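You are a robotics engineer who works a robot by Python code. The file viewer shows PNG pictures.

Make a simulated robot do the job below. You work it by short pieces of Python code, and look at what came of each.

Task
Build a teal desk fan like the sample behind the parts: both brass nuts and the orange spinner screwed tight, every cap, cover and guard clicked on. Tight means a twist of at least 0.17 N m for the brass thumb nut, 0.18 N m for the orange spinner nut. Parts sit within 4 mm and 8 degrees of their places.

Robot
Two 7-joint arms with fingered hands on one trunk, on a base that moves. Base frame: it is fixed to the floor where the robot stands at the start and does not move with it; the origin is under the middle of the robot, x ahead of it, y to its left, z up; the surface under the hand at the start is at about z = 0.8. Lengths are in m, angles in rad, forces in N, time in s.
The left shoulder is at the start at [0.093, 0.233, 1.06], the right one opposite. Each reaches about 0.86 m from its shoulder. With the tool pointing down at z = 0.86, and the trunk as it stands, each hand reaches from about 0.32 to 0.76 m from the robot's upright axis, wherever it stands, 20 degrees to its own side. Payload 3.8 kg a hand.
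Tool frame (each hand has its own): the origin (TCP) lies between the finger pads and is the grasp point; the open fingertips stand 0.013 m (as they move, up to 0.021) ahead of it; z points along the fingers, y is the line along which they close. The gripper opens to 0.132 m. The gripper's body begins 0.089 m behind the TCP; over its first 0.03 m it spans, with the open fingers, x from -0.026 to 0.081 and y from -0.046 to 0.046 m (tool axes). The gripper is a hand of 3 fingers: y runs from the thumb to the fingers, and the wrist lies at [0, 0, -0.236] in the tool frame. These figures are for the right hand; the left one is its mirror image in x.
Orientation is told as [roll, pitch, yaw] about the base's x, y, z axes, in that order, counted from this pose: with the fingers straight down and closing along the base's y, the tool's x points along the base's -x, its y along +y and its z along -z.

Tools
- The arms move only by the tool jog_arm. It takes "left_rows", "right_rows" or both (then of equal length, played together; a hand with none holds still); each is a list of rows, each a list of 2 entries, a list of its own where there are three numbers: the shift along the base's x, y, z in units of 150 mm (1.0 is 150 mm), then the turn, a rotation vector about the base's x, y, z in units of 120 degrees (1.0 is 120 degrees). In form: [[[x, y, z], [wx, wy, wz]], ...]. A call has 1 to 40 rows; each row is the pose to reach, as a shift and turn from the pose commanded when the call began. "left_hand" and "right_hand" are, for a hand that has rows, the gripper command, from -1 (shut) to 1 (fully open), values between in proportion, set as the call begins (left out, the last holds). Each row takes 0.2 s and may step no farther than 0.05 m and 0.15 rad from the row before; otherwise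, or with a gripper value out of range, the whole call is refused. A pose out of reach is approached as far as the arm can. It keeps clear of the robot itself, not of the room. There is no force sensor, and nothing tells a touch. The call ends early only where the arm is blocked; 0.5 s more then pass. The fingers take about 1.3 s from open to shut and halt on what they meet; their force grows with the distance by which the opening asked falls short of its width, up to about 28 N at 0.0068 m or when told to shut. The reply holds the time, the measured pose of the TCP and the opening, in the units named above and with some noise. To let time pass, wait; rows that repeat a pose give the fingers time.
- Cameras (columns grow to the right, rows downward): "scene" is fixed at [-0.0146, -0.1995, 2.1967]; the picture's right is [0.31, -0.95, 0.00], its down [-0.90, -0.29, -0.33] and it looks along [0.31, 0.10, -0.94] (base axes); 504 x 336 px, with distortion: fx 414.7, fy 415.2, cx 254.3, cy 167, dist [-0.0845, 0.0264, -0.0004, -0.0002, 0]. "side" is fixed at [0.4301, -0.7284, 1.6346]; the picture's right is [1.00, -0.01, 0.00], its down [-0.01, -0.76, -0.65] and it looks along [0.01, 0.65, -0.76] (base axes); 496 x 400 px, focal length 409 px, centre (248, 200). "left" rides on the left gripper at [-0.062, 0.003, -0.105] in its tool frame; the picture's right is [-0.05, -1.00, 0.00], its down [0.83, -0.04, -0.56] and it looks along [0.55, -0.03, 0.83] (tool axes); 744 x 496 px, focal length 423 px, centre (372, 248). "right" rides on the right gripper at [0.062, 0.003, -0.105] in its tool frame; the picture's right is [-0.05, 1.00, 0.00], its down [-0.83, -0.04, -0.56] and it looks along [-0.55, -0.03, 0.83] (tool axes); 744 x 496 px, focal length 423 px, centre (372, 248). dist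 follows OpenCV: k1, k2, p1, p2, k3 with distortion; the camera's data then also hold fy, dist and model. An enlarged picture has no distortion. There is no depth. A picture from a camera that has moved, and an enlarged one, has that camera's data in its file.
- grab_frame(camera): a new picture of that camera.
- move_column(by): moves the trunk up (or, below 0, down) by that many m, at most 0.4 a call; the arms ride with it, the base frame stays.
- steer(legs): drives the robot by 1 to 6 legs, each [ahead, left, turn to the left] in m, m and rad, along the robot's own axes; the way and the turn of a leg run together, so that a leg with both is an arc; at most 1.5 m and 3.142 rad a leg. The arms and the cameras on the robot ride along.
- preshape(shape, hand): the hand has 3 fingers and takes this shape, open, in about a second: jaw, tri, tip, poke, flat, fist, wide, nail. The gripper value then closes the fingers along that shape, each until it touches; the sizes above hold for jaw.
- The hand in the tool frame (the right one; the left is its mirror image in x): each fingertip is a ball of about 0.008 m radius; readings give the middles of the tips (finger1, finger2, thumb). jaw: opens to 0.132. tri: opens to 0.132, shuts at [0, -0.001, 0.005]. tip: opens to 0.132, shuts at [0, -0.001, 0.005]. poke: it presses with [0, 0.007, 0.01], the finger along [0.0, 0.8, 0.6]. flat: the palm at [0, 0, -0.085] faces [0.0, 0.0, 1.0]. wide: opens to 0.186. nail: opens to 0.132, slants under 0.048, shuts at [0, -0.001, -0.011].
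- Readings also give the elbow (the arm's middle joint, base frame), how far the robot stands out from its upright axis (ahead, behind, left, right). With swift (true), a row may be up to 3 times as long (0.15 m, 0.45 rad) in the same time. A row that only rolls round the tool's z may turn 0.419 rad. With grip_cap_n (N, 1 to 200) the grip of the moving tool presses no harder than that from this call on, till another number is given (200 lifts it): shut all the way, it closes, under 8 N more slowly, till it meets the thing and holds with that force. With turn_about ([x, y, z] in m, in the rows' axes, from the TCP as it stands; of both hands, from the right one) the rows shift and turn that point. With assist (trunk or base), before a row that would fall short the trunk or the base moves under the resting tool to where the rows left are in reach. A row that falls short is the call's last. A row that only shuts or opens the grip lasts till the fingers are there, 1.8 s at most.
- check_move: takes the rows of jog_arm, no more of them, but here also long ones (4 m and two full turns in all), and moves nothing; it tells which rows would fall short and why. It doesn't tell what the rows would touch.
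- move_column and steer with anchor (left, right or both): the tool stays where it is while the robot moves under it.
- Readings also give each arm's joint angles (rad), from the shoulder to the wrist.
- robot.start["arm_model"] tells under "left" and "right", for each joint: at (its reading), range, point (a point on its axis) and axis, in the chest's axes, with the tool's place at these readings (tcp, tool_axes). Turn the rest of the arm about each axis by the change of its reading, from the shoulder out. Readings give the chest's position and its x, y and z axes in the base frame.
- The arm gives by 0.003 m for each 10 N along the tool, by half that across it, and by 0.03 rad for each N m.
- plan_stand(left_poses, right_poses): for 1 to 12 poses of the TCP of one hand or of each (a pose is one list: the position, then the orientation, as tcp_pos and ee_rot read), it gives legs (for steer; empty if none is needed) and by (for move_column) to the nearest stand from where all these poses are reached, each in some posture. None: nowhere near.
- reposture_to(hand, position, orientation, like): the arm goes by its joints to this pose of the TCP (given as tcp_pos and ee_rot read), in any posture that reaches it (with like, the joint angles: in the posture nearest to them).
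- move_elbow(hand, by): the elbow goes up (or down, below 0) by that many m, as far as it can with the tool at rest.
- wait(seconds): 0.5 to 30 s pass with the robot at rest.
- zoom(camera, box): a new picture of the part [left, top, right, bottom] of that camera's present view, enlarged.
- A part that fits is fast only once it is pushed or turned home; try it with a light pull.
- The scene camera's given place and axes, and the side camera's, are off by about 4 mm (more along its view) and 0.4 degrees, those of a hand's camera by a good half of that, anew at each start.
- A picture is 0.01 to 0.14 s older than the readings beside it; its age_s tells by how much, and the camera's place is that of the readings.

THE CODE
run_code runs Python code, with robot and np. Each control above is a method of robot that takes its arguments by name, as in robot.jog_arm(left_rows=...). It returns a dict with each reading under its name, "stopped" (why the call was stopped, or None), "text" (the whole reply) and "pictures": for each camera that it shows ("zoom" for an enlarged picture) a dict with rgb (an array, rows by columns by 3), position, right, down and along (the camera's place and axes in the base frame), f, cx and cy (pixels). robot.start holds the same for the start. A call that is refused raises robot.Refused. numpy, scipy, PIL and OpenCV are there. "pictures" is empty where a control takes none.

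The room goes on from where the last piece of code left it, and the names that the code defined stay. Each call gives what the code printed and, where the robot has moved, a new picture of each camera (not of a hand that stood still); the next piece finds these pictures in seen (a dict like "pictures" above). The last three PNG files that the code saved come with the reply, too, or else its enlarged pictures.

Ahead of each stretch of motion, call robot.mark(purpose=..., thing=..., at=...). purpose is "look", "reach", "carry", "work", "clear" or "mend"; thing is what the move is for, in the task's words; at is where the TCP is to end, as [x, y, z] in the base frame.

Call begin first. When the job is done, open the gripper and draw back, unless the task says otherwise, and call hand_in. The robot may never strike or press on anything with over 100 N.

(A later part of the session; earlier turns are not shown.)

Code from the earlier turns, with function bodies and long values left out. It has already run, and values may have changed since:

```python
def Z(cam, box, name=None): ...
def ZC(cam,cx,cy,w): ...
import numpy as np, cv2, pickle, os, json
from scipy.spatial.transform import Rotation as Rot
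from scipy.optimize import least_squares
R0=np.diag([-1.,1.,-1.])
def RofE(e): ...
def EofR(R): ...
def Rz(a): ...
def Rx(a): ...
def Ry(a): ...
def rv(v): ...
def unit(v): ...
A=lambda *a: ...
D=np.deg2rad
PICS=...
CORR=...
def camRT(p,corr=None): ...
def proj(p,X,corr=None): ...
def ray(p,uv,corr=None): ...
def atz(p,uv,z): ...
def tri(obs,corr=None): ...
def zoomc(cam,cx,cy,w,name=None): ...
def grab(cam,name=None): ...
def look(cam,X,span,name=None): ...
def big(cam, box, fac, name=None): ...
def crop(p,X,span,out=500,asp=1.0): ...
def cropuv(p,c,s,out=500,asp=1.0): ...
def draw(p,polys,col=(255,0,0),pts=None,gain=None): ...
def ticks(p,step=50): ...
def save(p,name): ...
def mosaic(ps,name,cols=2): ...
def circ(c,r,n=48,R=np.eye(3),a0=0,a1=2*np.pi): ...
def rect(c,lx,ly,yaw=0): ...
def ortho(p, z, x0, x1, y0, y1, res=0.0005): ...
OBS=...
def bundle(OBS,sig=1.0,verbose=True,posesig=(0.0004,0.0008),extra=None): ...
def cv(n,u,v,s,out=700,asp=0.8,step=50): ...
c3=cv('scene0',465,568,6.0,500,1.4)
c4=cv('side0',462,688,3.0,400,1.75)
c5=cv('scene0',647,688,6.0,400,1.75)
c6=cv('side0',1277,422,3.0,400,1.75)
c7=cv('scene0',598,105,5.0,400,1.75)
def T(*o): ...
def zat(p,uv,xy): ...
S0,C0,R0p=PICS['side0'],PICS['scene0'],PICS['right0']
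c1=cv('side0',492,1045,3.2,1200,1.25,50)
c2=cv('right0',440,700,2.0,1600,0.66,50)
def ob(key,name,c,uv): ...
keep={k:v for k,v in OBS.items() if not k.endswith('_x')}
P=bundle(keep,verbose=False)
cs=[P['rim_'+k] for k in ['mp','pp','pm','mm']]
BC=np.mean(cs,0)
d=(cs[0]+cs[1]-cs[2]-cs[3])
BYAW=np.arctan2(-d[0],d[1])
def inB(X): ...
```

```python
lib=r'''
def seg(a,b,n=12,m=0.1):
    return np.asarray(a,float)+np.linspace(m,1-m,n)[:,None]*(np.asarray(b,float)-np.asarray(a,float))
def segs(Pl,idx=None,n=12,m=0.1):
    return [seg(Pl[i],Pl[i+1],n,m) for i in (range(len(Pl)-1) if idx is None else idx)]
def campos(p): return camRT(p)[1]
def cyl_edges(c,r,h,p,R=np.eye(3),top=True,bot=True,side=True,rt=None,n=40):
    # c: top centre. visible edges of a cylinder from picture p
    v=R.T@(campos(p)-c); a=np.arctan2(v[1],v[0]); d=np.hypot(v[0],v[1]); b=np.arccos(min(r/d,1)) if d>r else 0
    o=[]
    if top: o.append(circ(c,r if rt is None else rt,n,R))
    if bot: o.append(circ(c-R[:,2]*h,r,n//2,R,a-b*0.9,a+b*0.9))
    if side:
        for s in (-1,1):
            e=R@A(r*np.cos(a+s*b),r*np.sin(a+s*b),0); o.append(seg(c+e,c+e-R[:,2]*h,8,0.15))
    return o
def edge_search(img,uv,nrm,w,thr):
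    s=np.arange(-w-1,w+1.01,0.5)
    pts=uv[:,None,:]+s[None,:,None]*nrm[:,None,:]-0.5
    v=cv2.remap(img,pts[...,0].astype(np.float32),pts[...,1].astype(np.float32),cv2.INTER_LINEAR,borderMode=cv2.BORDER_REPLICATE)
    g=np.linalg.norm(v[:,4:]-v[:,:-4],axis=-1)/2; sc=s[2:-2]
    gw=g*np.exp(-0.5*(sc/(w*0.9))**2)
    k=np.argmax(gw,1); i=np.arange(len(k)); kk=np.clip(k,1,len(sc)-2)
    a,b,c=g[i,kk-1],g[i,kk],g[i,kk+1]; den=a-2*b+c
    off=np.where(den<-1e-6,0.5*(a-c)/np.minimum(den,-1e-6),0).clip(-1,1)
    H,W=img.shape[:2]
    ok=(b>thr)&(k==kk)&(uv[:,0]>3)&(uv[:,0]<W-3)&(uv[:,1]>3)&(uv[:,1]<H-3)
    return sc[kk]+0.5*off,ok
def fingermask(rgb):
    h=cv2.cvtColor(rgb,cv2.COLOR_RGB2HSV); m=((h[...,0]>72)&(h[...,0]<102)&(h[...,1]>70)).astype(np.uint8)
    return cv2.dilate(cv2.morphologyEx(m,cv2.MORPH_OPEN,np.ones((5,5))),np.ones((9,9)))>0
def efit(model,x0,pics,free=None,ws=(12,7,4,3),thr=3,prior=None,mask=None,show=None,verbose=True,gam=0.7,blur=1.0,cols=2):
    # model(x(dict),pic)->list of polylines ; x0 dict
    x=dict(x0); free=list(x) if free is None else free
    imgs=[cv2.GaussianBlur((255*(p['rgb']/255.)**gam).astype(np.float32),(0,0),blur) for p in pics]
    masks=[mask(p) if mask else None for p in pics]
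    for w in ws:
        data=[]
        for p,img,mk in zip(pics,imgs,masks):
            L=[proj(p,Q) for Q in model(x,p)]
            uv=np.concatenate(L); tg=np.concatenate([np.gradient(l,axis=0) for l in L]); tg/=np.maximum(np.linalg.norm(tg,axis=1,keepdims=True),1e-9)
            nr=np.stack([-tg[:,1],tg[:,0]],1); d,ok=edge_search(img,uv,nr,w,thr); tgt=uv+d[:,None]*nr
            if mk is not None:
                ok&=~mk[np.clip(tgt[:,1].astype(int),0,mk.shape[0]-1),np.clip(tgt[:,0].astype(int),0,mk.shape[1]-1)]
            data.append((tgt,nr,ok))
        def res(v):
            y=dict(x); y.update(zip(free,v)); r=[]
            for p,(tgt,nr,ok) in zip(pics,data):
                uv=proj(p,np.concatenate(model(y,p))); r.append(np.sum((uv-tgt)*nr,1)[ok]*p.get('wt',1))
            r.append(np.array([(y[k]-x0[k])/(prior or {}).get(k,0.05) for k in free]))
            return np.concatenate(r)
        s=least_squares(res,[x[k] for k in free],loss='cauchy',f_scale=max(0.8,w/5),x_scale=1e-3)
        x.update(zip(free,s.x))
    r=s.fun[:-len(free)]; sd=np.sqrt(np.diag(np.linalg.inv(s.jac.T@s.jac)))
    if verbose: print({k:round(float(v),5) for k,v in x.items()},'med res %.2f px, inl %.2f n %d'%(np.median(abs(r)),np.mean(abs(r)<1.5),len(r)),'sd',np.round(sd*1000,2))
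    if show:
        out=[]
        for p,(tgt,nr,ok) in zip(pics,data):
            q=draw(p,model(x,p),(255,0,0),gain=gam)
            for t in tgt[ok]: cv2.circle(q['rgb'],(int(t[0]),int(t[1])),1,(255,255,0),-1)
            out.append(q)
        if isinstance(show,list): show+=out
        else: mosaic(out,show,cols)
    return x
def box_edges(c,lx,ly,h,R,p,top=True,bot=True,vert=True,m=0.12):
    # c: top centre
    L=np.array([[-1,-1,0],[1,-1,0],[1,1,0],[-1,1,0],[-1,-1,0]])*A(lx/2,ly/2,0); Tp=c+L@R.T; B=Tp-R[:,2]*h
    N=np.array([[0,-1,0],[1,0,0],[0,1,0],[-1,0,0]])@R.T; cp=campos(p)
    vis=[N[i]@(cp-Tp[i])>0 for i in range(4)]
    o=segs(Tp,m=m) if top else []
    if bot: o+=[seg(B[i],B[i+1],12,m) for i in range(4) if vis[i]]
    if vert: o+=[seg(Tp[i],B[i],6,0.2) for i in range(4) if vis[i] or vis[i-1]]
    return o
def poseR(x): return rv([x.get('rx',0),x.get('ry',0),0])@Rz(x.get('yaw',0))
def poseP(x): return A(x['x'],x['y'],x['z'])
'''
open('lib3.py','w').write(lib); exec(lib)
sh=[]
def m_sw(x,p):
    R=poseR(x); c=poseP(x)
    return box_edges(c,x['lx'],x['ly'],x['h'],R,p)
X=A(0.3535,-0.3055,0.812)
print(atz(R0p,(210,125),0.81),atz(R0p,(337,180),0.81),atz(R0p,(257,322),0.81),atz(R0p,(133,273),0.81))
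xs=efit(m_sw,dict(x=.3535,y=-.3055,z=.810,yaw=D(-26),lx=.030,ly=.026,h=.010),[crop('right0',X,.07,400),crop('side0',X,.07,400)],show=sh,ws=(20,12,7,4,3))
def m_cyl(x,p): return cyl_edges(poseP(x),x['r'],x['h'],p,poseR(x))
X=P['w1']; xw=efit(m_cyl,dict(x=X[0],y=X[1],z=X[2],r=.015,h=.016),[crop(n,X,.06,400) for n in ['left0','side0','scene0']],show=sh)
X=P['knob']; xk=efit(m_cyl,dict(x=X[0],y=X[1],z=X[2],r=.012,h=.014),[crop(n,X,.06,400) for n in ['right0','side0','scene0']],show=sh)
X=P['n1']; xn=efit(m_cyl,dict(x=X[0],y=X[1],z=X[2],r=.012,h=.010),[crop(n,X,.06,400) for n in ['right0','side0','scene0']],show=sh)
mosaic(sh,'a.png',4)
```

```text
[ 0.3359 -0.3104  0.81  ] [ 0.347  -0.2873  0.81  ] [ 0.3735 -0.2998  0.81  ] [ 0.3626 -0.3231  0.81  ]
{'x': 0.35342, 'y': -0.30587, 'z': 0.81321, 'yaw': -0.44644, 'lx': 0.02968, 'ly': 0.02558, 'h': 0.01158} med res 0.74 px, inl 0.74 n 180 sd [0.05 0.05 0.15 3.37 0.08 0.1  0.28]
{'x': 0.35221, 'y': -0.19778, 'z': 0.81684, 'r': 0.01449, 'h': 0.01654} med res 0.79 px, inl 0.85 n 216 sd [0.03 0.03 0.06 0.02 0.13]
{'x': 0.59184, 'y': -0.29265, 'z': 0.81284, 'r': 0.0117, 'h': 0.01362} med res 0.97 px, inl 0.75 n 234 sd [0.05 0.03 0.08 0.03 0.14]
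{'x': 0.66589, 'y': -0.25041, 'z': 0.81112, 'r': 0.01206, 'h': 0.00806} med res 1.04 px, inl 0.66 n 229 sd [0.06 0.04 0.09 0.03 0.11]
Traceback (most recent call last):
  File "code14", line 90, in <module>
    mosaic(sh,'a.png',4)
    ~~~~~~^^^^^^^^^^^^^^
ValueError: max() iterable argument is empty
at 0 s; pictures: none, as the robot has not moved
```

```python
lib=open('lib3.py').read().replace("    if show:\n","    if show is not None:\n"); open('lib3.py','w').write(lib); exec(lib)
sh=[]
X=A(0.3535,-0.3055,0.812)
xs=efit(m_sw,xs,[crop('right0',X,.07,400),crop('side0',X,.07,400)],show=sh)
X=P['w1']; xw=efit(m_cyl,xw,[crop(n,X,.06,400) for n in ['left0','side0']],show=sh)
X=P['knob']; xk=efit(m_cyl,xk,[crop(n,X,.06,400) for n in ['right0','side0']],show=sh)
X=P['n1']; xn=efit(m_cyl,xn,[crop(n,X,.06,400) for n in ['right0','side0']],show=sh)
mosaic(sh,'a.png',4)
sh=[]
print(tri([(S0,(990,133)),(C0,(201,127))]), tri([(S0,(364,288)),(C0,(178,628))]), tri([(S0,(1116,481)),(C0,(561,214))]), tri([(S0,(1135,1018)),(C0,(966,405))]),atz(C0,(666,297),0.8168))
for n,X,s in [('bat',A(.735,.287,.81),.11),('spin',A(.425,.17,.81),.06),('cap1',A(.76,.003,.81),.06),('cap2',A(.72,-.25,.81),.06)]:
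    sh+=[ticks(crop(k,X,s,400)) for k in ['side0','scene0']]
mosaic(sh,'b.png',4)
```

```text
{'x': 0.35326, 'y': -0.30605, 'z': 0.81306, 'yaw': -0.44776, 'lx': 0.02983, 'ly': 0.02602, 'h': 0.01155} med res 0.58 px, inl 0.75 n 175 sd [0.03 0.05 0.11 2.8  0.06 0.09 0.22]
{'x': 0.35228, 'y': -0.19791, 'z': 0.8168, 'r': 0.01448, 'h': 0.01626} med res 0.40 px, inl 0.81 n 133 sd [0.03 0.03 0.06 0.02 0.11]
{'x': 0.5919, 'y': -0.29242, 'z': 0.81266, 'r': 0.01182, 'h': 0.01353} med res 0.71 px, inl 0.91 n 156 sd [0.05 0.04 0.09 0.03 0.11]
{'x': 0.66603, 'y': -0.25019, 'z': 0.8109, 'r': 0.01209, 'h': 0.00793} med res 1.03 px, inl 0.71 n 156 sd [0.07 0.05 0.08 0.03 0.11]
(array([0.7576, 0.2871, 0.8177]), array([1.16, 1.16])) (array([0.4284, 0.1759, 0.8137]), array([0.46, 0.46])) (array([0.7755, 0.0454, 0.8094]), array([0.92, 0.92])) (array([ 0.7235, -0.24  ,  0.8133]), array([1.19, 1.19])) [ 0.7362 -0.0381  0.8168]
at 0 s; pictures: a.png, b.png
```

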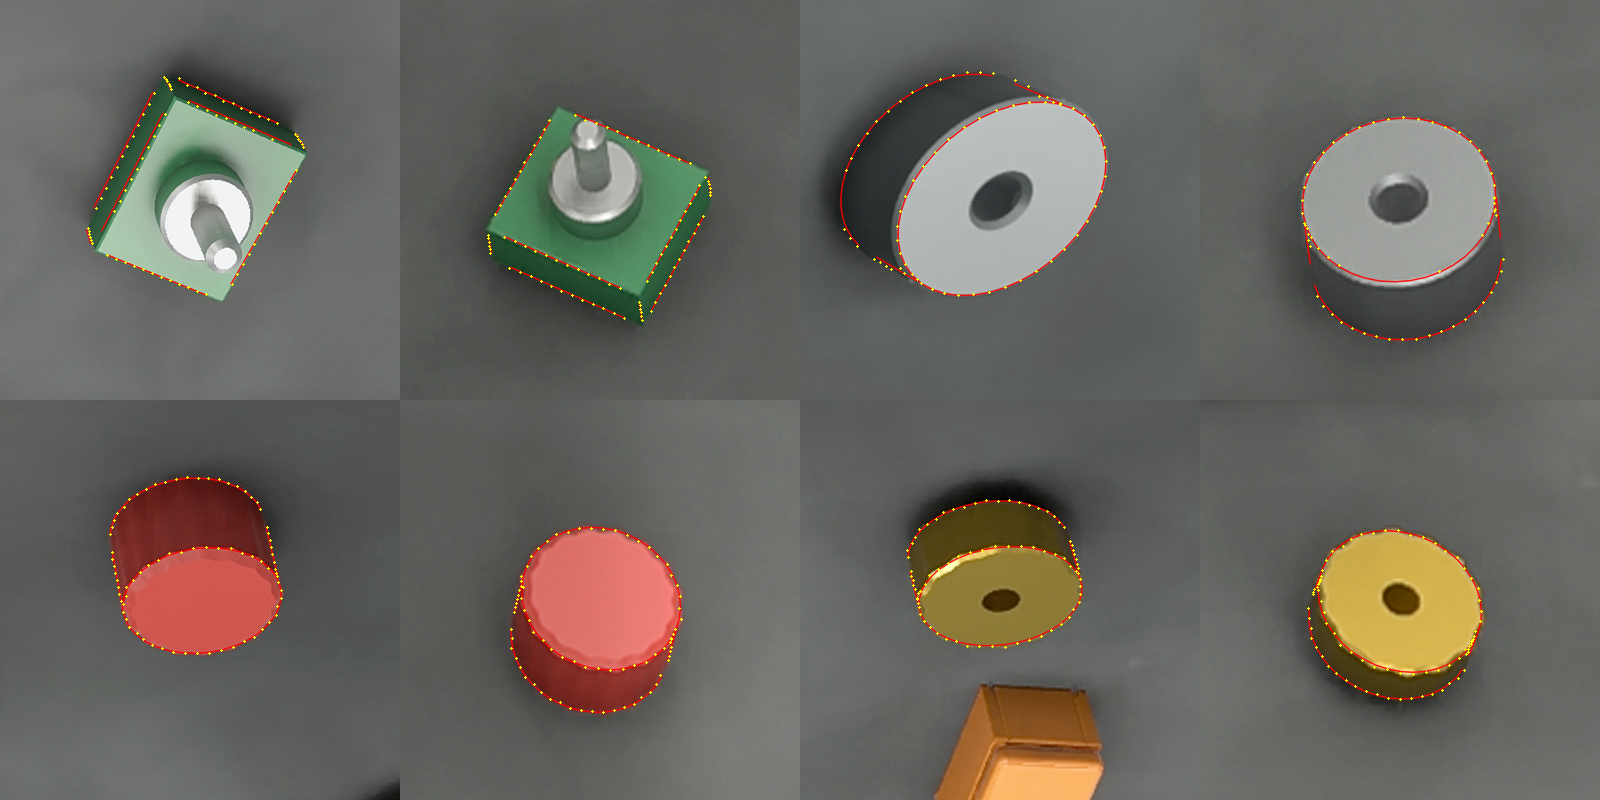

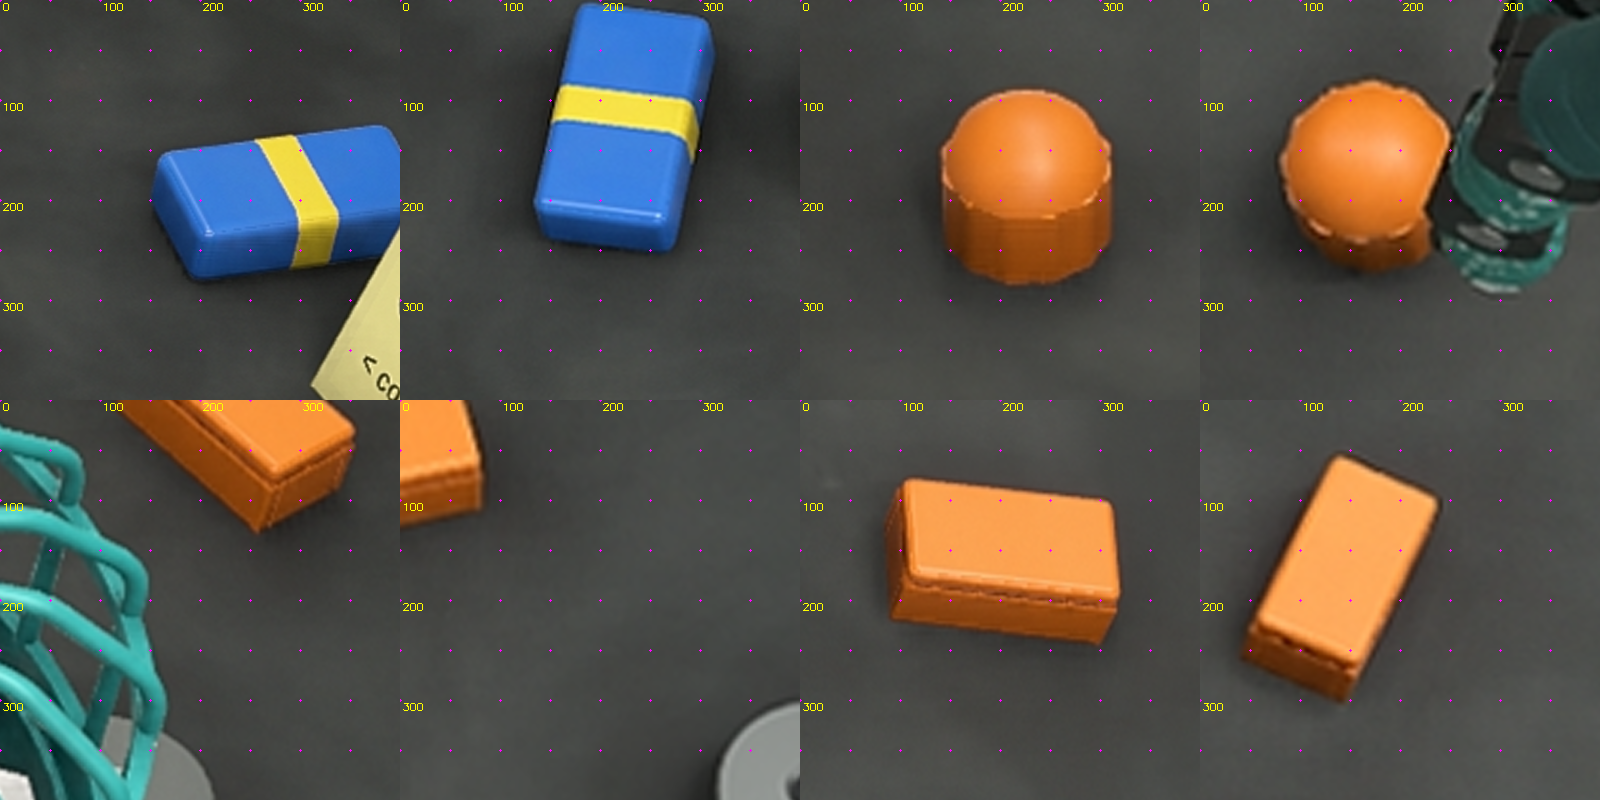

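```python
gl=grab('left'); gs=grab('side'); gr=grab('right')
print(atz(gl,(160,228),0.8),atz(gl,(744,184),0.8)); print(atz(gr,(358,73),0.8),atz(gr,(700,6),0.8),atz(gr,(440,496),0.8))
a=big('side',[0,40,250,400],3); save(ticks(a,100),'a.png'); PICS['siderobot']=a
b=big('left',[180,180,600,496],2); save(ticks(b,100),'b.png'); PICS['leftrobot']=b
def pose(p,yaw): return list(map(float,p))+[0,0,float(yaw)]
for name,L,Rr in [('all',[pose((.757,.287,.815),0),pose((.472,-.243,.83),0),pose((.33,.153,.82),0),pose((.472,-.243,.99),0)],[pose((.865,-.23,.815),0),pose((.472,-.243,.99),0),pose((.835,.04,.88),0)]),
  ('far',None,[pose((.865,-.23,.815),0),pose((.472,-.243,.99),0)]),
  ('left',[pose((.757,.287,.815),0),pose((.49,-.243,.83),0)],None),
  ('w2',None,[pose((.736,-.038,.815),0),pose((.445,-.208,.83),0),pose((.6,-.1,1.0),0)])]:
    kw={}
    if L: kw['left_poses']=L
    if Rr: kw['right_poses']=Rr
    print(name,robot.plan_stand(**kw)['text'])
```

```text
[0.2248 0.2162 0.8   ] [ 0.2956 -0.2944  0.8   ]
[ 0.3026 -0.3744  0.8   ] [ 0.275  -0.1577  0.8   ] [ 0.8793 -0.2994  0.8   ]
all legs: None
by: None
far legs: [[0.15, -0.075, 0.0], [0.0, 0.0, 0.262]]
by: 0.0
left legs: [[0.15, -0.075, 0.0], [0.0, 0.0, -0.262]]
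by: 0.0
w2 legs: [[0.0, 0.0, 1.047]]
by: 0.0
at 0 s; pictures: scene, side, a.png, b.png
```

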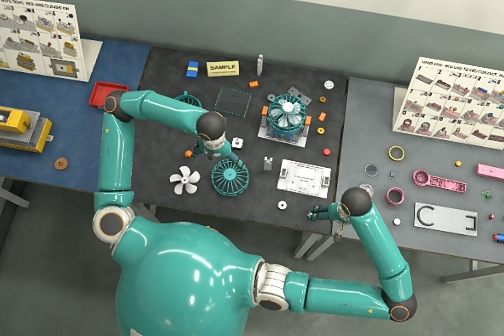

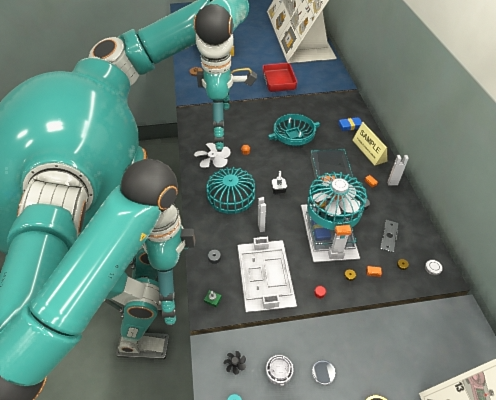

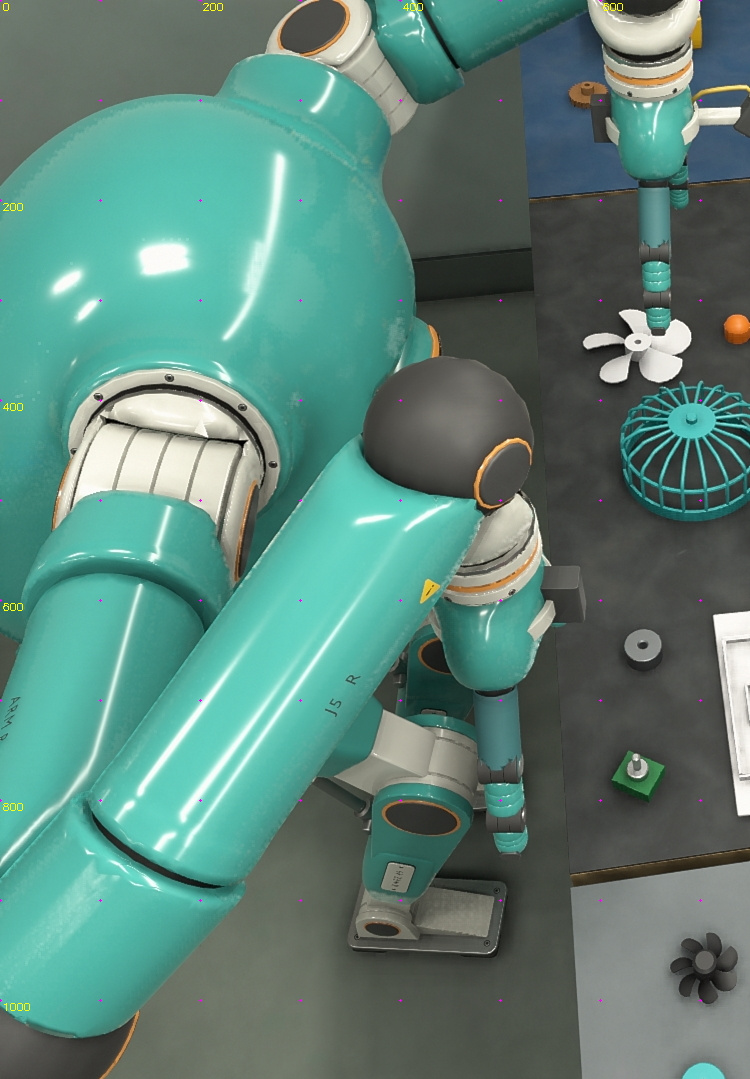

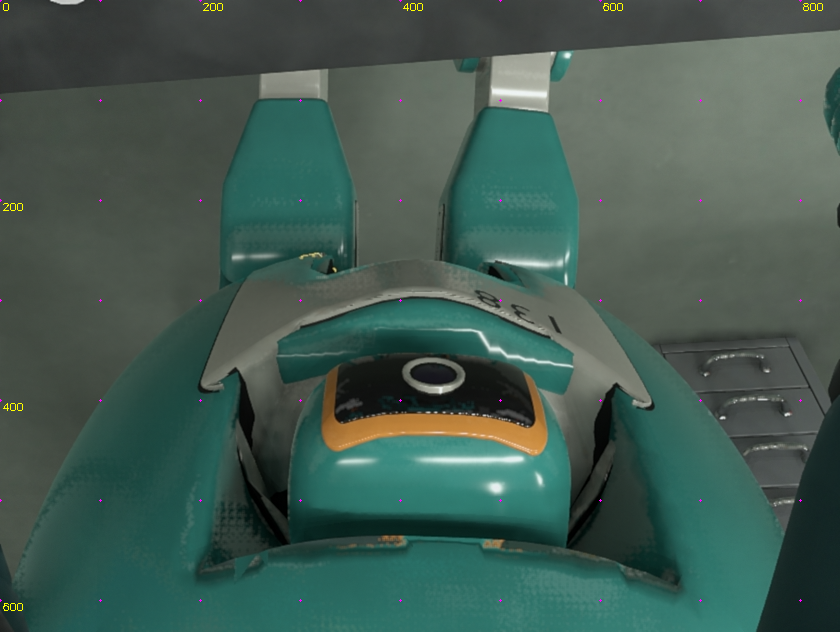

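```python
for z in (0.9,0.8,0.75,0.7,0.6,0.5,0.4): print(z,atz(PICS['leftrobot'],(420,262),z),atz(PICS['leftrobot'],(290,100),z))
print('back edge',atz(S0,(1070,0),0.8),atz(S0,(1400,560),0.8),atz(S0,(1649,1010),0.8),atz(C0,(500,85),0.8),atz(C0,(1100,165),0.8))
print('foot',atz(PICS['siderobot'],(500,950),0.01),atz(PICS['siderobot'],(350,945),0.01), 'knee',zat(PICS['siderobot'],(465,820),(0.2,-0.15)))
print('corner',atz(gs,(176,106),0.8),atz(gs,(189,331),0.8))
lib=r'''
AM=robot.start['arm_model']
AMn={h:{k:np.array(v) for k,v in AM[h].items()} for h in ('left','right')}
def fk(h,q,chest=None,jac=False):
    m=AMn[h]; R=np.eye(3); t=np.zeros(3); pts=[];axs=[]
    for i in range(7):
        a=unit(m['axis'][i]); p=m['point'][i]; pts.append(R@p+t); axs.append(R@a)
        Ri=rv(a*(q[i]-m['at'][i])); t=R@(p-Ri@p)+t; R=R@Ri
    u,s,vt=np.linalg.svd(m['tool_axes'].T); P_=R@m['tcp']+t; RR=R@(u@vt); pts=np.array(pts); axs=np.array(axs)
    if chest is not None:
        cp,cR=chest; P_=cR@P_+cp; RR=cR@RR; pts=pts@cR.T+cp; axs=axs@cR.T
    return (P_,RR,pts,axs) if jac else (P_,RR)
def chest_of(r): return np.array(r['chest position']),np.array(r['chest axes']).T
def ik(h,p,R,chest,q0,it=60):
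    q=np.array(q0,float); lo,hi=AMn[h]['range'].T
    for _ in range(it):
        P_,RR,pts,axs=fk(h,q,chest,True)
        e=np.concatenate([p-P_,0.3*Rot.from_matrix(R@RR.T).as_rotvec()])
        J=np.concatenate([np.cross(axs,P_-pts).T,0.3*axs.T])
        m=(q-(lo+hi)/2)/((hi-lo)/2); g=-np.sign(m)*np.abs(m)**7*0.15
        act=np.ones(7,bool)
        for _2 in range(3):
            Jw=J*act; Jp=Jw.T@np.linalg.inv(Jw@Jw.T+1e-4*np.eye(6))
            dq=Jp@e+(np.eye(7)-Jp@Jw)@(g*act)*(1 if _<it-12 else 0)
            bad=((q>=hi-1e-6)&(dq>0))|((q<=lo+1e-6)&(dq<0))
            if not bad.any(): break
            act&=~bad
        dq*=min(1,0.3/max(np.abs(dq).max(),1e-9)); q=np.clip(q+dq,lo,hi)
    P_,RR,pts,axs=fk(h,q,chest,True)
    return q,np.linalg.norm(p-P_),np.linalg.norm(Rot.from_matrix(R@RR.T).as_rotvec()),pts[3]
def Ryaw(y): return Rz(y)@R0
'''
open('lib4.py','w').write(lib); exec(lib)
st=robot.start; ch=chest_of(st)
for h in ('left','right'):
    print(fk(h,st[h+'_joint angles'],ch), st[h+'_tcp_pos'])
```

```text
0.9 [0.2249 0.008  0.9   ] [0.2921 0.055  0.9   ]
0.8 [ 0.1344 -0.0022  0.8   ] [0.2306 0.065  0.8   ]
0.75 [ 0.0892 -0.0073  0.75  ] [0.1998 0.07   0.75  ]
0.7 [ 0.044  -0.0124  0.7   ] [0.169 0.075 0.7  ]
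0.6 [-0.0464 -0.0226  0.6   ] [0.1075 0.085  0.6   ]
0.5 [-0.1368 -0.0328  0.5   ] [0.046  0.0949 0.5   ]
0.4 [-0.2272 -0.043   0.4   ] [-0.0155  0.1049  0.4   ]
back edge [0.8287 0.4247 0.8   ] [0.8967 0.0029 0.8   ] [ 0.9283 -0.2318  0.8   ] [0.8622 0.1167 0.8   ] [ 0.9296 -0.2784  0.8   ]
foot [ 0.1084 -0.1479  0.01  ] [-0.0901 -0.139   0.01  ] knee [ 0.1467 -0.1774  0.4629]
corner [0.1973 0.4016 0.8   ] [ 0.3054 -0.3758  0.8   ]
(array([0.3708, 0.0283, 1.0251]), array([[-1.    ,  0.0004,  0.0003],
       [ 0.0004,  1.    , -0.0001],
       [-0.0003, -0.0001, -1.    ]])) [0.3714, 0.0277, 1.0266]
(array([ 0.3029, -0.3636,  1.0005]), array([[-1.    ,  0.0011, -0.0009],
       [ 0.0011,  1.    , -0.0011],
       [ 0.0009, -0.0011, -1.    ]])) [0.3021, -0.3645, 1.0023]
at 0 s; pictures: none, as the robot has not moved
```

```python
c1=cv('side0',655,175,3.0,1000,0.7)
# trunnion top z 0.8225?; find centre by symmetry
for z in (0.8225,0.83):
    a=[atz(c1,uv,z) for uv in [(38,457),(60,490),(935,223),(961,255)]]; print(np.array(a),np.mean(a,0))
def m_ring(x,p): return [circ(poseP(x),x['r'],80)]
cs=crop('scene0',A(.58,.25,.83),.2,800); save(ticks(cs),'b.png')
for z in (0.83,0.835,0.84,0.845): 
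    print(z,[np.round(atz(c1,uv,z)[:2],4) for uv in [(485,76),(545,545),(150,280),(875,330)]])
print('studs');
for z in (0.825,0.83,0.835,0.84,0.845,0.85): print(z,[np.round(atz(c1,uv,z)[:2],4) for uv in [(424,141),(610,397),(417,215),(600,472)]])
print('pocket')
for z in (0.81,0.815,0.82): print(z,[np.round(atz(c1,uv,z)[:2],4) for uv in [(337,373),(556,314),(664,463),(444,521)]])
```

```text
[[0.4982 0.2229 0.8225]
 [0.5015 0.2145 0.8225]
 [0.656  0.2821 0.8225]
 [0.6594 0.2734 0.8225]] [0.5788 0.2482 0.8225]
[[0.4975 0.2142 0.83  ]
 [0.5008 0.2058 0.83  ]
 [0.6539 0.2728 0.83  ]
 [0.6573 0.2641 0.83  ]] [0.5774 0.2392 0.83  ]
0.83 [array([0.5801, 0.3142]), array([0.5799, 0.191 ]), array([0.5186, 0.2596]), array([0.6403, 0.2446])]
0.835 [array([0.5792, 0.3078]), array([0.5789, 0.1853]), array([0.518 , 0.2535]), array([0.639 , 0.2386])]
0.84 [array([0.5783, 0.3013]), array([0.578 , 0.1796]), array([0.5175, 0.2474]), array([0.6377, 0.2326])]
0.845 [array([0.5773, 0.2949]), array([0.5771, 0.1739]), array([0.5169, 0.2413]), array([0.6364, 0.2266])]
studs
0.825 [array([0.5689, 0.3027]), array([0.595 , 0.2339]), array([0.5662, 0.2825]), array([0.5915, 0.2148])]
0.83 [array([0.5681, 0.2964]), array([0.594, 0.228]), array([0.5653, 0.2763]), array([0.5906, 0.209 ])]
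0.835 [array([0.5672, 0.29  ]), array([0.593 , 0.2221]), array([0.5645, 0.2701]), array([0.5896, 0.2032])]
0.84 [array([0.5663, 0.2837]), array([0.5919, 0.2161]), array([0.5636, 0.2638]), array([0.5886, 0.1974])]
0.845 [array([0.5655, 0.2774]), array([0.5909, 0.2102]), array([0.5628, 0.2576]), array([0.5876, 0.1916])]
0.85 [array([0.5646, 0.271 ]), array([0.5899, 0.2043]), array([0.562 , 0.2514]), array([0.5866, 0.1858])]
pocket
0.81 [array([0.5517, 0.2587]), array([0.5907, 0.2738]), array([0.6056, 0.2344]), array([0.5671, 0.2201])]
0.815 [array([0.5509, 0.2527]), array([0.5898, 0.2678]), array([0.6046, 0.2285]), array([0.5662, 0.2143])]
0.82 [array([0.5502, 0.2468]), array([0.5888, 0.2617]), array([0.6035, 0.2227]), array([0.5654, 0.2086])]
at 0 s; pictures: b.png
```

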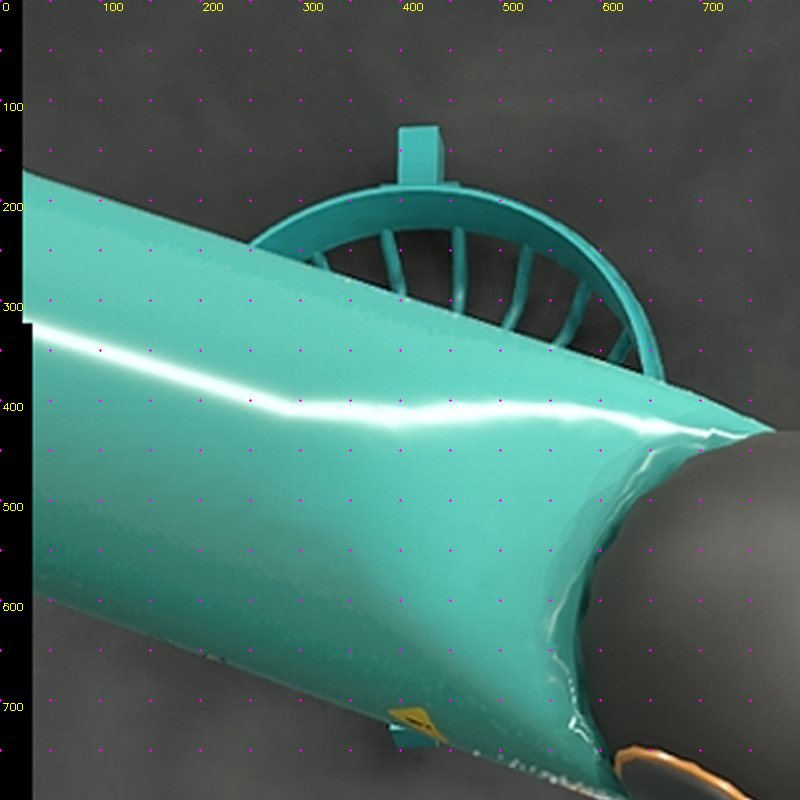

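```python
lib=r'''
if 'ST' not in globals():
    ST={'r':robot.start,'log':[],'pairs':{'left':[],'right':[]},'yaw':{'left':0.,'right':0.},'cmd':{},'cam':{}}
    for h in ('left','right'):
        ST['pairs'][h].append((np.array(robot.start[h+'_tcp_pos']),RofE(robot.start[h+'_ee_rot']),dict(robot.start['pictures'][h],rgb=None)))
        ST['cam'][h]=dict(robot.start['pictures'][h],rgb=None)
def rawRT(p):
    R=np.stack([p['right'],p['down'],p['along']],1); u,s,vt=np.linalg.svd(R); return u@vt,np.asarray(p['position'],float)
def mount(h):
    ts=[];Rs=[]
    for hh in ('left','right'):
        M=np.eye(3) if hh==h else np.diag([-1.,1,1])
        for p,R,c in ST['pairs'][hh]:
            Rc,tc=rawRT(c); ts.append(M@R.T@(tc-p)); Rs.append(M@R.T@Rc@(np.eye(3) if hh==h else np.diag([-1.,1,1])))
    nom=A(0.062 if h=='right' else -0.062,0.003,-0.105)
    t=(np.sum(ts,0)+4*nom)/(len(ts)+4)
    return Rot.from_matrix(np.array(Rs)).mean().as_matrix(),t
def tool_of(p,h=None):
    h=h or p['cam']; Rm,tm=mount(h); Rc,tc=rawRT(p); R=Rc@Rm.T; return tc-R@tm,R
def tool(h): return tool_of(ST['cam'][h],h)
def v6(h,p,R):
    z=-R[:,2]; ax=np.cross([0,0,1.],z); s=np.linalg.norm(ax); t=ax/max(s,1e-12)*np.arctan2(s,z[2])
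    Q=rv(t).T@R@R0.T; y=np.arctan2(Q[1,0],Q[0,0]); y+=2*np.pi*np.round((ST['yaw'][h]-y)/(2*np.pi))
    return np.r_[p,y,t[:2]]
def R6(v): return rv([v[4],v[5],0])@Rz(v[3])@R0
def cur(h): return v6(h,*tool(h))
def upd(r,quiet=False):
    ST['r']=r; ST['log'].append({k:v for k,v in r.items() if k!='pictures'})
    for h in ('left','right'):
        c=r['pictures'].get(h) or robot.grab_frame(camera=h)['pictures'][h]
        ST['cam'][h]=dict(c,rgb=None)
        ST['pairs'][h].append((np.array(r[h+'_tcp_pos']),RofE(r[h+'_ee_rot']),ST['cam'][h]))
    for h in ('left','right'): ST['yaw'][h]=cur(h)[3]
    if r['stopped']: print('STOPPED',r['stopped'])
    return r
def rep(h):
    r=ST['r']; v=cur(h)
    print('t %.1f'%r['t'],h,'p',v[:3],'yaw %.2f tilt'%np.degrees(v[3]),np.round(np.degrees(v[4:]),2),'w',r[h+'_width'],'tips',r[h+'_fingertips'],'q',r[h+'_joint angles'],'elb',r[h+'_elbow'])
    if h in ST['cmd']: e=v-ST['cmd'][h]; print('    meas-cmd mm',np.round(e[:3]*1000,2),'deg',np.round(np.degrees(e[3:]),2))
def W(p,yaw=None,tilt=None,v=0.2,r=0.03): return dict(p=np.asarray(p,float),yaw=yaw,tilt=tilt,v=v,r=r)
def plan(v0,wps,acc=0.35,wmax=0.66):
    K=[np.array(v0,float)]
    for w in wps: K.append(np.r_[w['p'],K[-1][3] if w['yaw'] is None else w['yaw'],K[-1][4:] if w['tilt'] is None else w['tilt']])
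    K=np.array(K); S=A(1,1,1,.3,.3,.3)
    def ln(a,b): return max(np.linalg.norm((b-a)[:3]),np.linalg.norm((b-a)[3:])*.3,1e-6)
    pts=[K[0]];vs=[wps[0]['v']]
    def line(b,v):
        a=pts[-1]; n=max(2,int(ln(a,b)/0.001))
        for s in np.linspace(0,1,n+1)[1:]: pts.append(a+(b-a)*s); vs.append(v)
    for i,w in enumerate(wps):
        b=K[i+1]
        if i==len(wps)-1: line(b,w['v']); break
        a,c=K[i],K[i+2]; f1=min(w['r']/max(np.linalg.norm((b-a)[:3]),1e-6),.5); f2=min(w['r']/max(np.linalg.norm((c-b)[:3]),1e-6),.5)
        p1=b+(a-b)*f1; p2=b+(c-b)*f2; line(p1,w['v']); n=max(4,int((ln(p1,b)+ln(b,p2))/0.001))
        for s in np.linspace(0,1,n+1)[1:]: pts.append((1-s)**2*p1+2*s*(1-s)*b+s*s*p2); vs.append(w['v']*(1-s)+wps[i+1]['v']*s if s<1 else wps[i+1]['v'])
    pts=np.array(pts); d=np.diff(pts,axis=0); dl=np.linalg.norm(d[:,:3],axis=1); da=np.linalg.norm(d[:,3:],axis=1); ds=np.maximum(np.maximum(dl,da*.3),1e-9)
    vl=np.minimum(np.array(vs[1:])*ds/np.maximum(dl,1e-12),wmax*ds/np.maximum(da,1e-12)); vl=np.minimum(vl,0.6)
    V=np.r_[0,np.minimum(vl[:-1],vl[1:]),0]
    for i in range(1,len(V)): V[i]=min(V[i],np.sqrt(V[i-1]**2+2*acc*ds[i-1]))
    for i in range(len(V)-2,-1,-1): V[i]=min(V[i],np.sqrt(V[i+1]**2+2*acc*ds[i]))
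    t=np.r_[0,np.cumsum(2*ds/np.maximum(V[1:]+V[:-1],1e-6))]
    n=max(1,int(np.ceil(t[-1]/0.2))); ts=np.linspace(0,t[-1],n+1)[1:]
    return np.stack([np.interp(ts,t,pts[:,k]) for k in range(6)],1)
def rows_of(v0,path):
    rows=[]; Rs=R6(v0); last=np.zeros(3)
    for v in path:
        w=Rot.from_matrix(R6(v)@Rs.T).as_rotvec(); a=np.linalg.norm(w)
        if a>1e-6:
            w2=w*(a-2*np.pi)/a
            if np.linalg.norm(w2-last)<np.linalg.norm(w-last): w=w2
        last=w; rows.append([[float(x) for x in (v[:3]-v0[:3])/0.15],[float(x) for x in w/(2*np.pi/3)]])
    return rows
def gcmd(w): return float(np.clip(w/0.132*2-1,-1,1))
def start_of(h,rel): return ST['cmd'][h].copy() if rel=='cmd' else cur(h)
def go(left=None,right=None,lw=None,rw=None,rel='meas',check=False,delay={},**kw):
    paths={};v0={}
    for h,w in (('left',left),('right',right)):
        if w is None: continue
        v0[h]=start_of(h,rel if isinstance(rel,str) else rel.get(h,'meas'))
        paths[h]=w if isinstance(w,np.ndarray) else (plan(v0[h],w) if len(w) else v0[h][None])
        if delay.get(h): paths[h]=np.vstack([np.tile(v0[h],(delay[h],1)),paths[h]])
    n=max(len(p) for p in paths.values()); a={}
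    for h in paths:
        paths[h]=np.vstack([paths[h],np.tile(paths[h][-1],(n-len(paths[h]),1))]); a[h+'_rows']=rows_of(v0[h],paths[h])
    if check:
        print(n,'rows:',robot.check_move(**a)['text']); return paths
    if lw is not None: a['left_hand']=gcmd(lw)
    if rw is not None: a['right_hand']=gcmd(rw)
    r=robot.jog_arm(**a,**kw)
    for h in paths: ST['cmd'][h]=paths[h][-1].copy(); ST['yaw'][h]=paths[h][-1][3]
    upd(r)
    for h in paths: rep(h)
    return r
def mv(h,wps,w=None,**kw): return go(**{h:wps,h[0]+'w':w},**kw)
def grip(h,w,cap=None):
    return mv(h,[],w,rel='cmd',**({'grip_cap_n':cap} if cap else {}))
def mark(purpose,thing,at): robot.mark(purpose=purpose,thing=thing,at=[round(float(x),4) for x in at[:3]])
def simarm(h,path,chest=None,q=None,every=1):
    chest=chest or chest_of(ST['r']); q=np.array(ST['r'][h+'_joint angles']) if q is None else q
    for v in path[::every]:
        q,ep,er,el=ik(h,v[:3],R6(v),chest,q,30); print(np.round(v[:3],3),round(np.degrees(v[3])),np.round(q,2),'err %.4f %.3f'%(ep,er),np.round(el,2))
    return q
def stand(x,y,th,ch=None):
    cp,cR=ch or chest_of(robot.start); return A(x,y,0)+Rz(th)@cp,Rz(th)@cR
def B(x,y,z): return A(BC[0],BC[1],0)+Rz(BYAW)@A(x,y,0)+A(0,0,z)
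'''
open('lib5.py','w').write(lib); exec(lib)
print(mount('right'),mount('left')); print(cur('left'),cur('right'))
sw=A(.3533,-.3059,.814)
pa=mv('right',[W(sw+A(0,0,.07),D(64.4),(0,0)),W(sw,v=.08),W(sw+A(0,0,.06)),W(B(-.023,0,.87),BYAW),W(B(-.023,0,.82))],check=True)
simarm('right',pa['right'],every=3);
```

```text
(array([[-0.0517, -0.8303, -0.5549],
       [ 0.9987, -0.0427, -0.0292],
       [ 0.0005, -0.5557,  0.8314]]), array([ 0.0618,  0.0033, -0.1048])) (array([[-0.0517,  0.8303,  0.5549],
       [-0.9987, -0.0427, -0.0292],
       [-0.0005, -0.5557,  0.8314]]), array([-0.0618,  0.0033, -0.1048]))
[ 0.3722  0.028   1.0258 -0.0008 -0.0014 -0.0006] [ 0.3036 -0.3638  1.0022 -0.0008  0.0014  0.0004]
24 rows: every row is in reach
right fingertips at the last pose, as now bent (base frame): [[0.429, -0.173, 0.815], [0.453, -0.17, 0.815], [0.457, -0.32, 0.816]]
[ 0.305 -0.363  1.   ] 1 [-0.08  1.76  1.23  2.2   2.12 -1.96 -0.71] err 0.0000 0.000 [ 0.11 -0.55  1.11]
[ 0.318 -0.347  0.968] 18 [-0.2   1.79  1.22  2.25  2.06 -1.82 -1.01] err 0.0000 0.000 [ 0.12 -0.55  1.12]
[ 0.335 -0.328  0.928] 40 [-0.26  1.86  1.12  2.28  1.98 -1.64 -1.36] err 0.0000 0.000 [ 0.13 -0.54  1.13]
[ 0.351 -0.309  0.882] 61 [-0.32  1.96  0.98  2.3   1.89 -1.44 -1.69] err 0.0000 0.000 [ 0.15 -0.53  1.15]
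[ 0.353 -0.306  0.832] 64 [-0.38  2.02  0.85  2.32  1.77 -1.27 -1.72] err 0.0000 0.000 [ 0.17 -0.53  1.15]
[ 0.381 -0.288  0.873] 48 [-0.31  2.12  0.9   2.21  1.91 -1.32 -1.46] err 0.0000 0.000 [ 0.19 -0.51  1.17]
[ 0.417 -0.266  0.871] 26 [-0.38  2.27  0.92  2.08  1.96 -1.25 -1.1 ] err 0.0000 0.000 [ 0.22 -0.48  1.19]
[ 0.449 -0.245  0.846] 6 [-0.54  2.4   1.    1.96  1.95 -1.17 -0.76] err 0.0000 0.000 [ 0.26 -0.45  1.19]
at 0 s; pictures: scene, side
```

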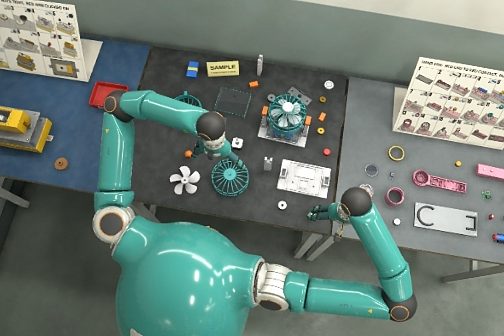

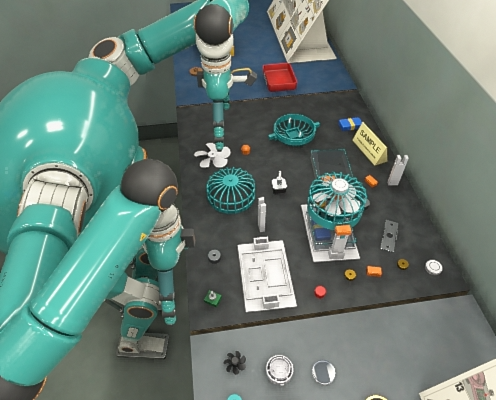

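```python
mark('reach','green speed switch',sw)
mv('right',[W(sw+A(0,0,.055),D(64.4),(0,0))],0.056)
r1=big('right',[130,40,744,496],2.5,'right1'); save(ticks(r1,100),'a.png'); print(r1['rgb'].shape)
print(ST['r']['text'])
```

```text
t 2.8 right p [ 0.3537 -0.3065  0.8694] yaw 64.30 tilt [-0.12 -0.24] w 0.0559 tips [[0.0119, 0.0358, 0.0047], [-0.0125, 0.0359, 0.0049], [-0.0001, -0.0374, 0.0041]] q [0.024, 2.014, 0.581, 2.325, 1.887, -1.347, -1.74] elb [0.1586, -0.5284, 1.1616]
    meas-cmd mm [ 0.38 -0.62  0.43] deg [-0.1  -0.12 -0.24]
(1140, 1534, 3)
t: 2.8
left_tcp_pos: [0.3713, 0.0276, 1.0267]
left_ee_rot: [-0.001, -0.001, 0.0]
left_width: 0.1318
left_shape: jaw
left_fingertips: [[-0.0124, 0.0747, 0.0056], [0.0127, 0.0749, 0.005], [0.0002, -0.0749, 0.0036]]
left_joint angles: [2.304, 0.845, -1.007, 1.939, -1.11, 1.843, 0.152]
left_elbow: [0.3896, 0.3093, 1.1693]
right_tcp_pos: [0.3531, -0.3075, 0.8705]
right_ee_rot: [-0.006, 0.002, 1.122]
right_width: 0.0559
right_shape: jaw
right_fingertips: [[0.0119, 0.0358, 0.0047], [-0.0125, 0.0359, 0.0049], [-0.0001, -0.0374, 0.0041]]
right_joint angles: [0.024, 2.014, 0.581, 2.325, 1.887, -1.347, -1.74]
right_elbow: [0.1586, -0.5284, 1.1616]
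right joints allow a turn about the tool's z of: [4.712, -1.222]
trunk travel left (down, up): [-0.35, 0.132]
robot x, y, heading: [-0.0, -0.001, 0.003]
stands out: [0.458, 0.28, 0.375, 0.604]
chest position: [0.0468, 0.0005, 1.0477]
chest axes: [[0.8741, 0.0, -0.4858], [0.0, 1.0, 0.0001], [0.4858, -0.0001, 0.8741]]
at 3 s; pictures: scene, right, side, a.png
```

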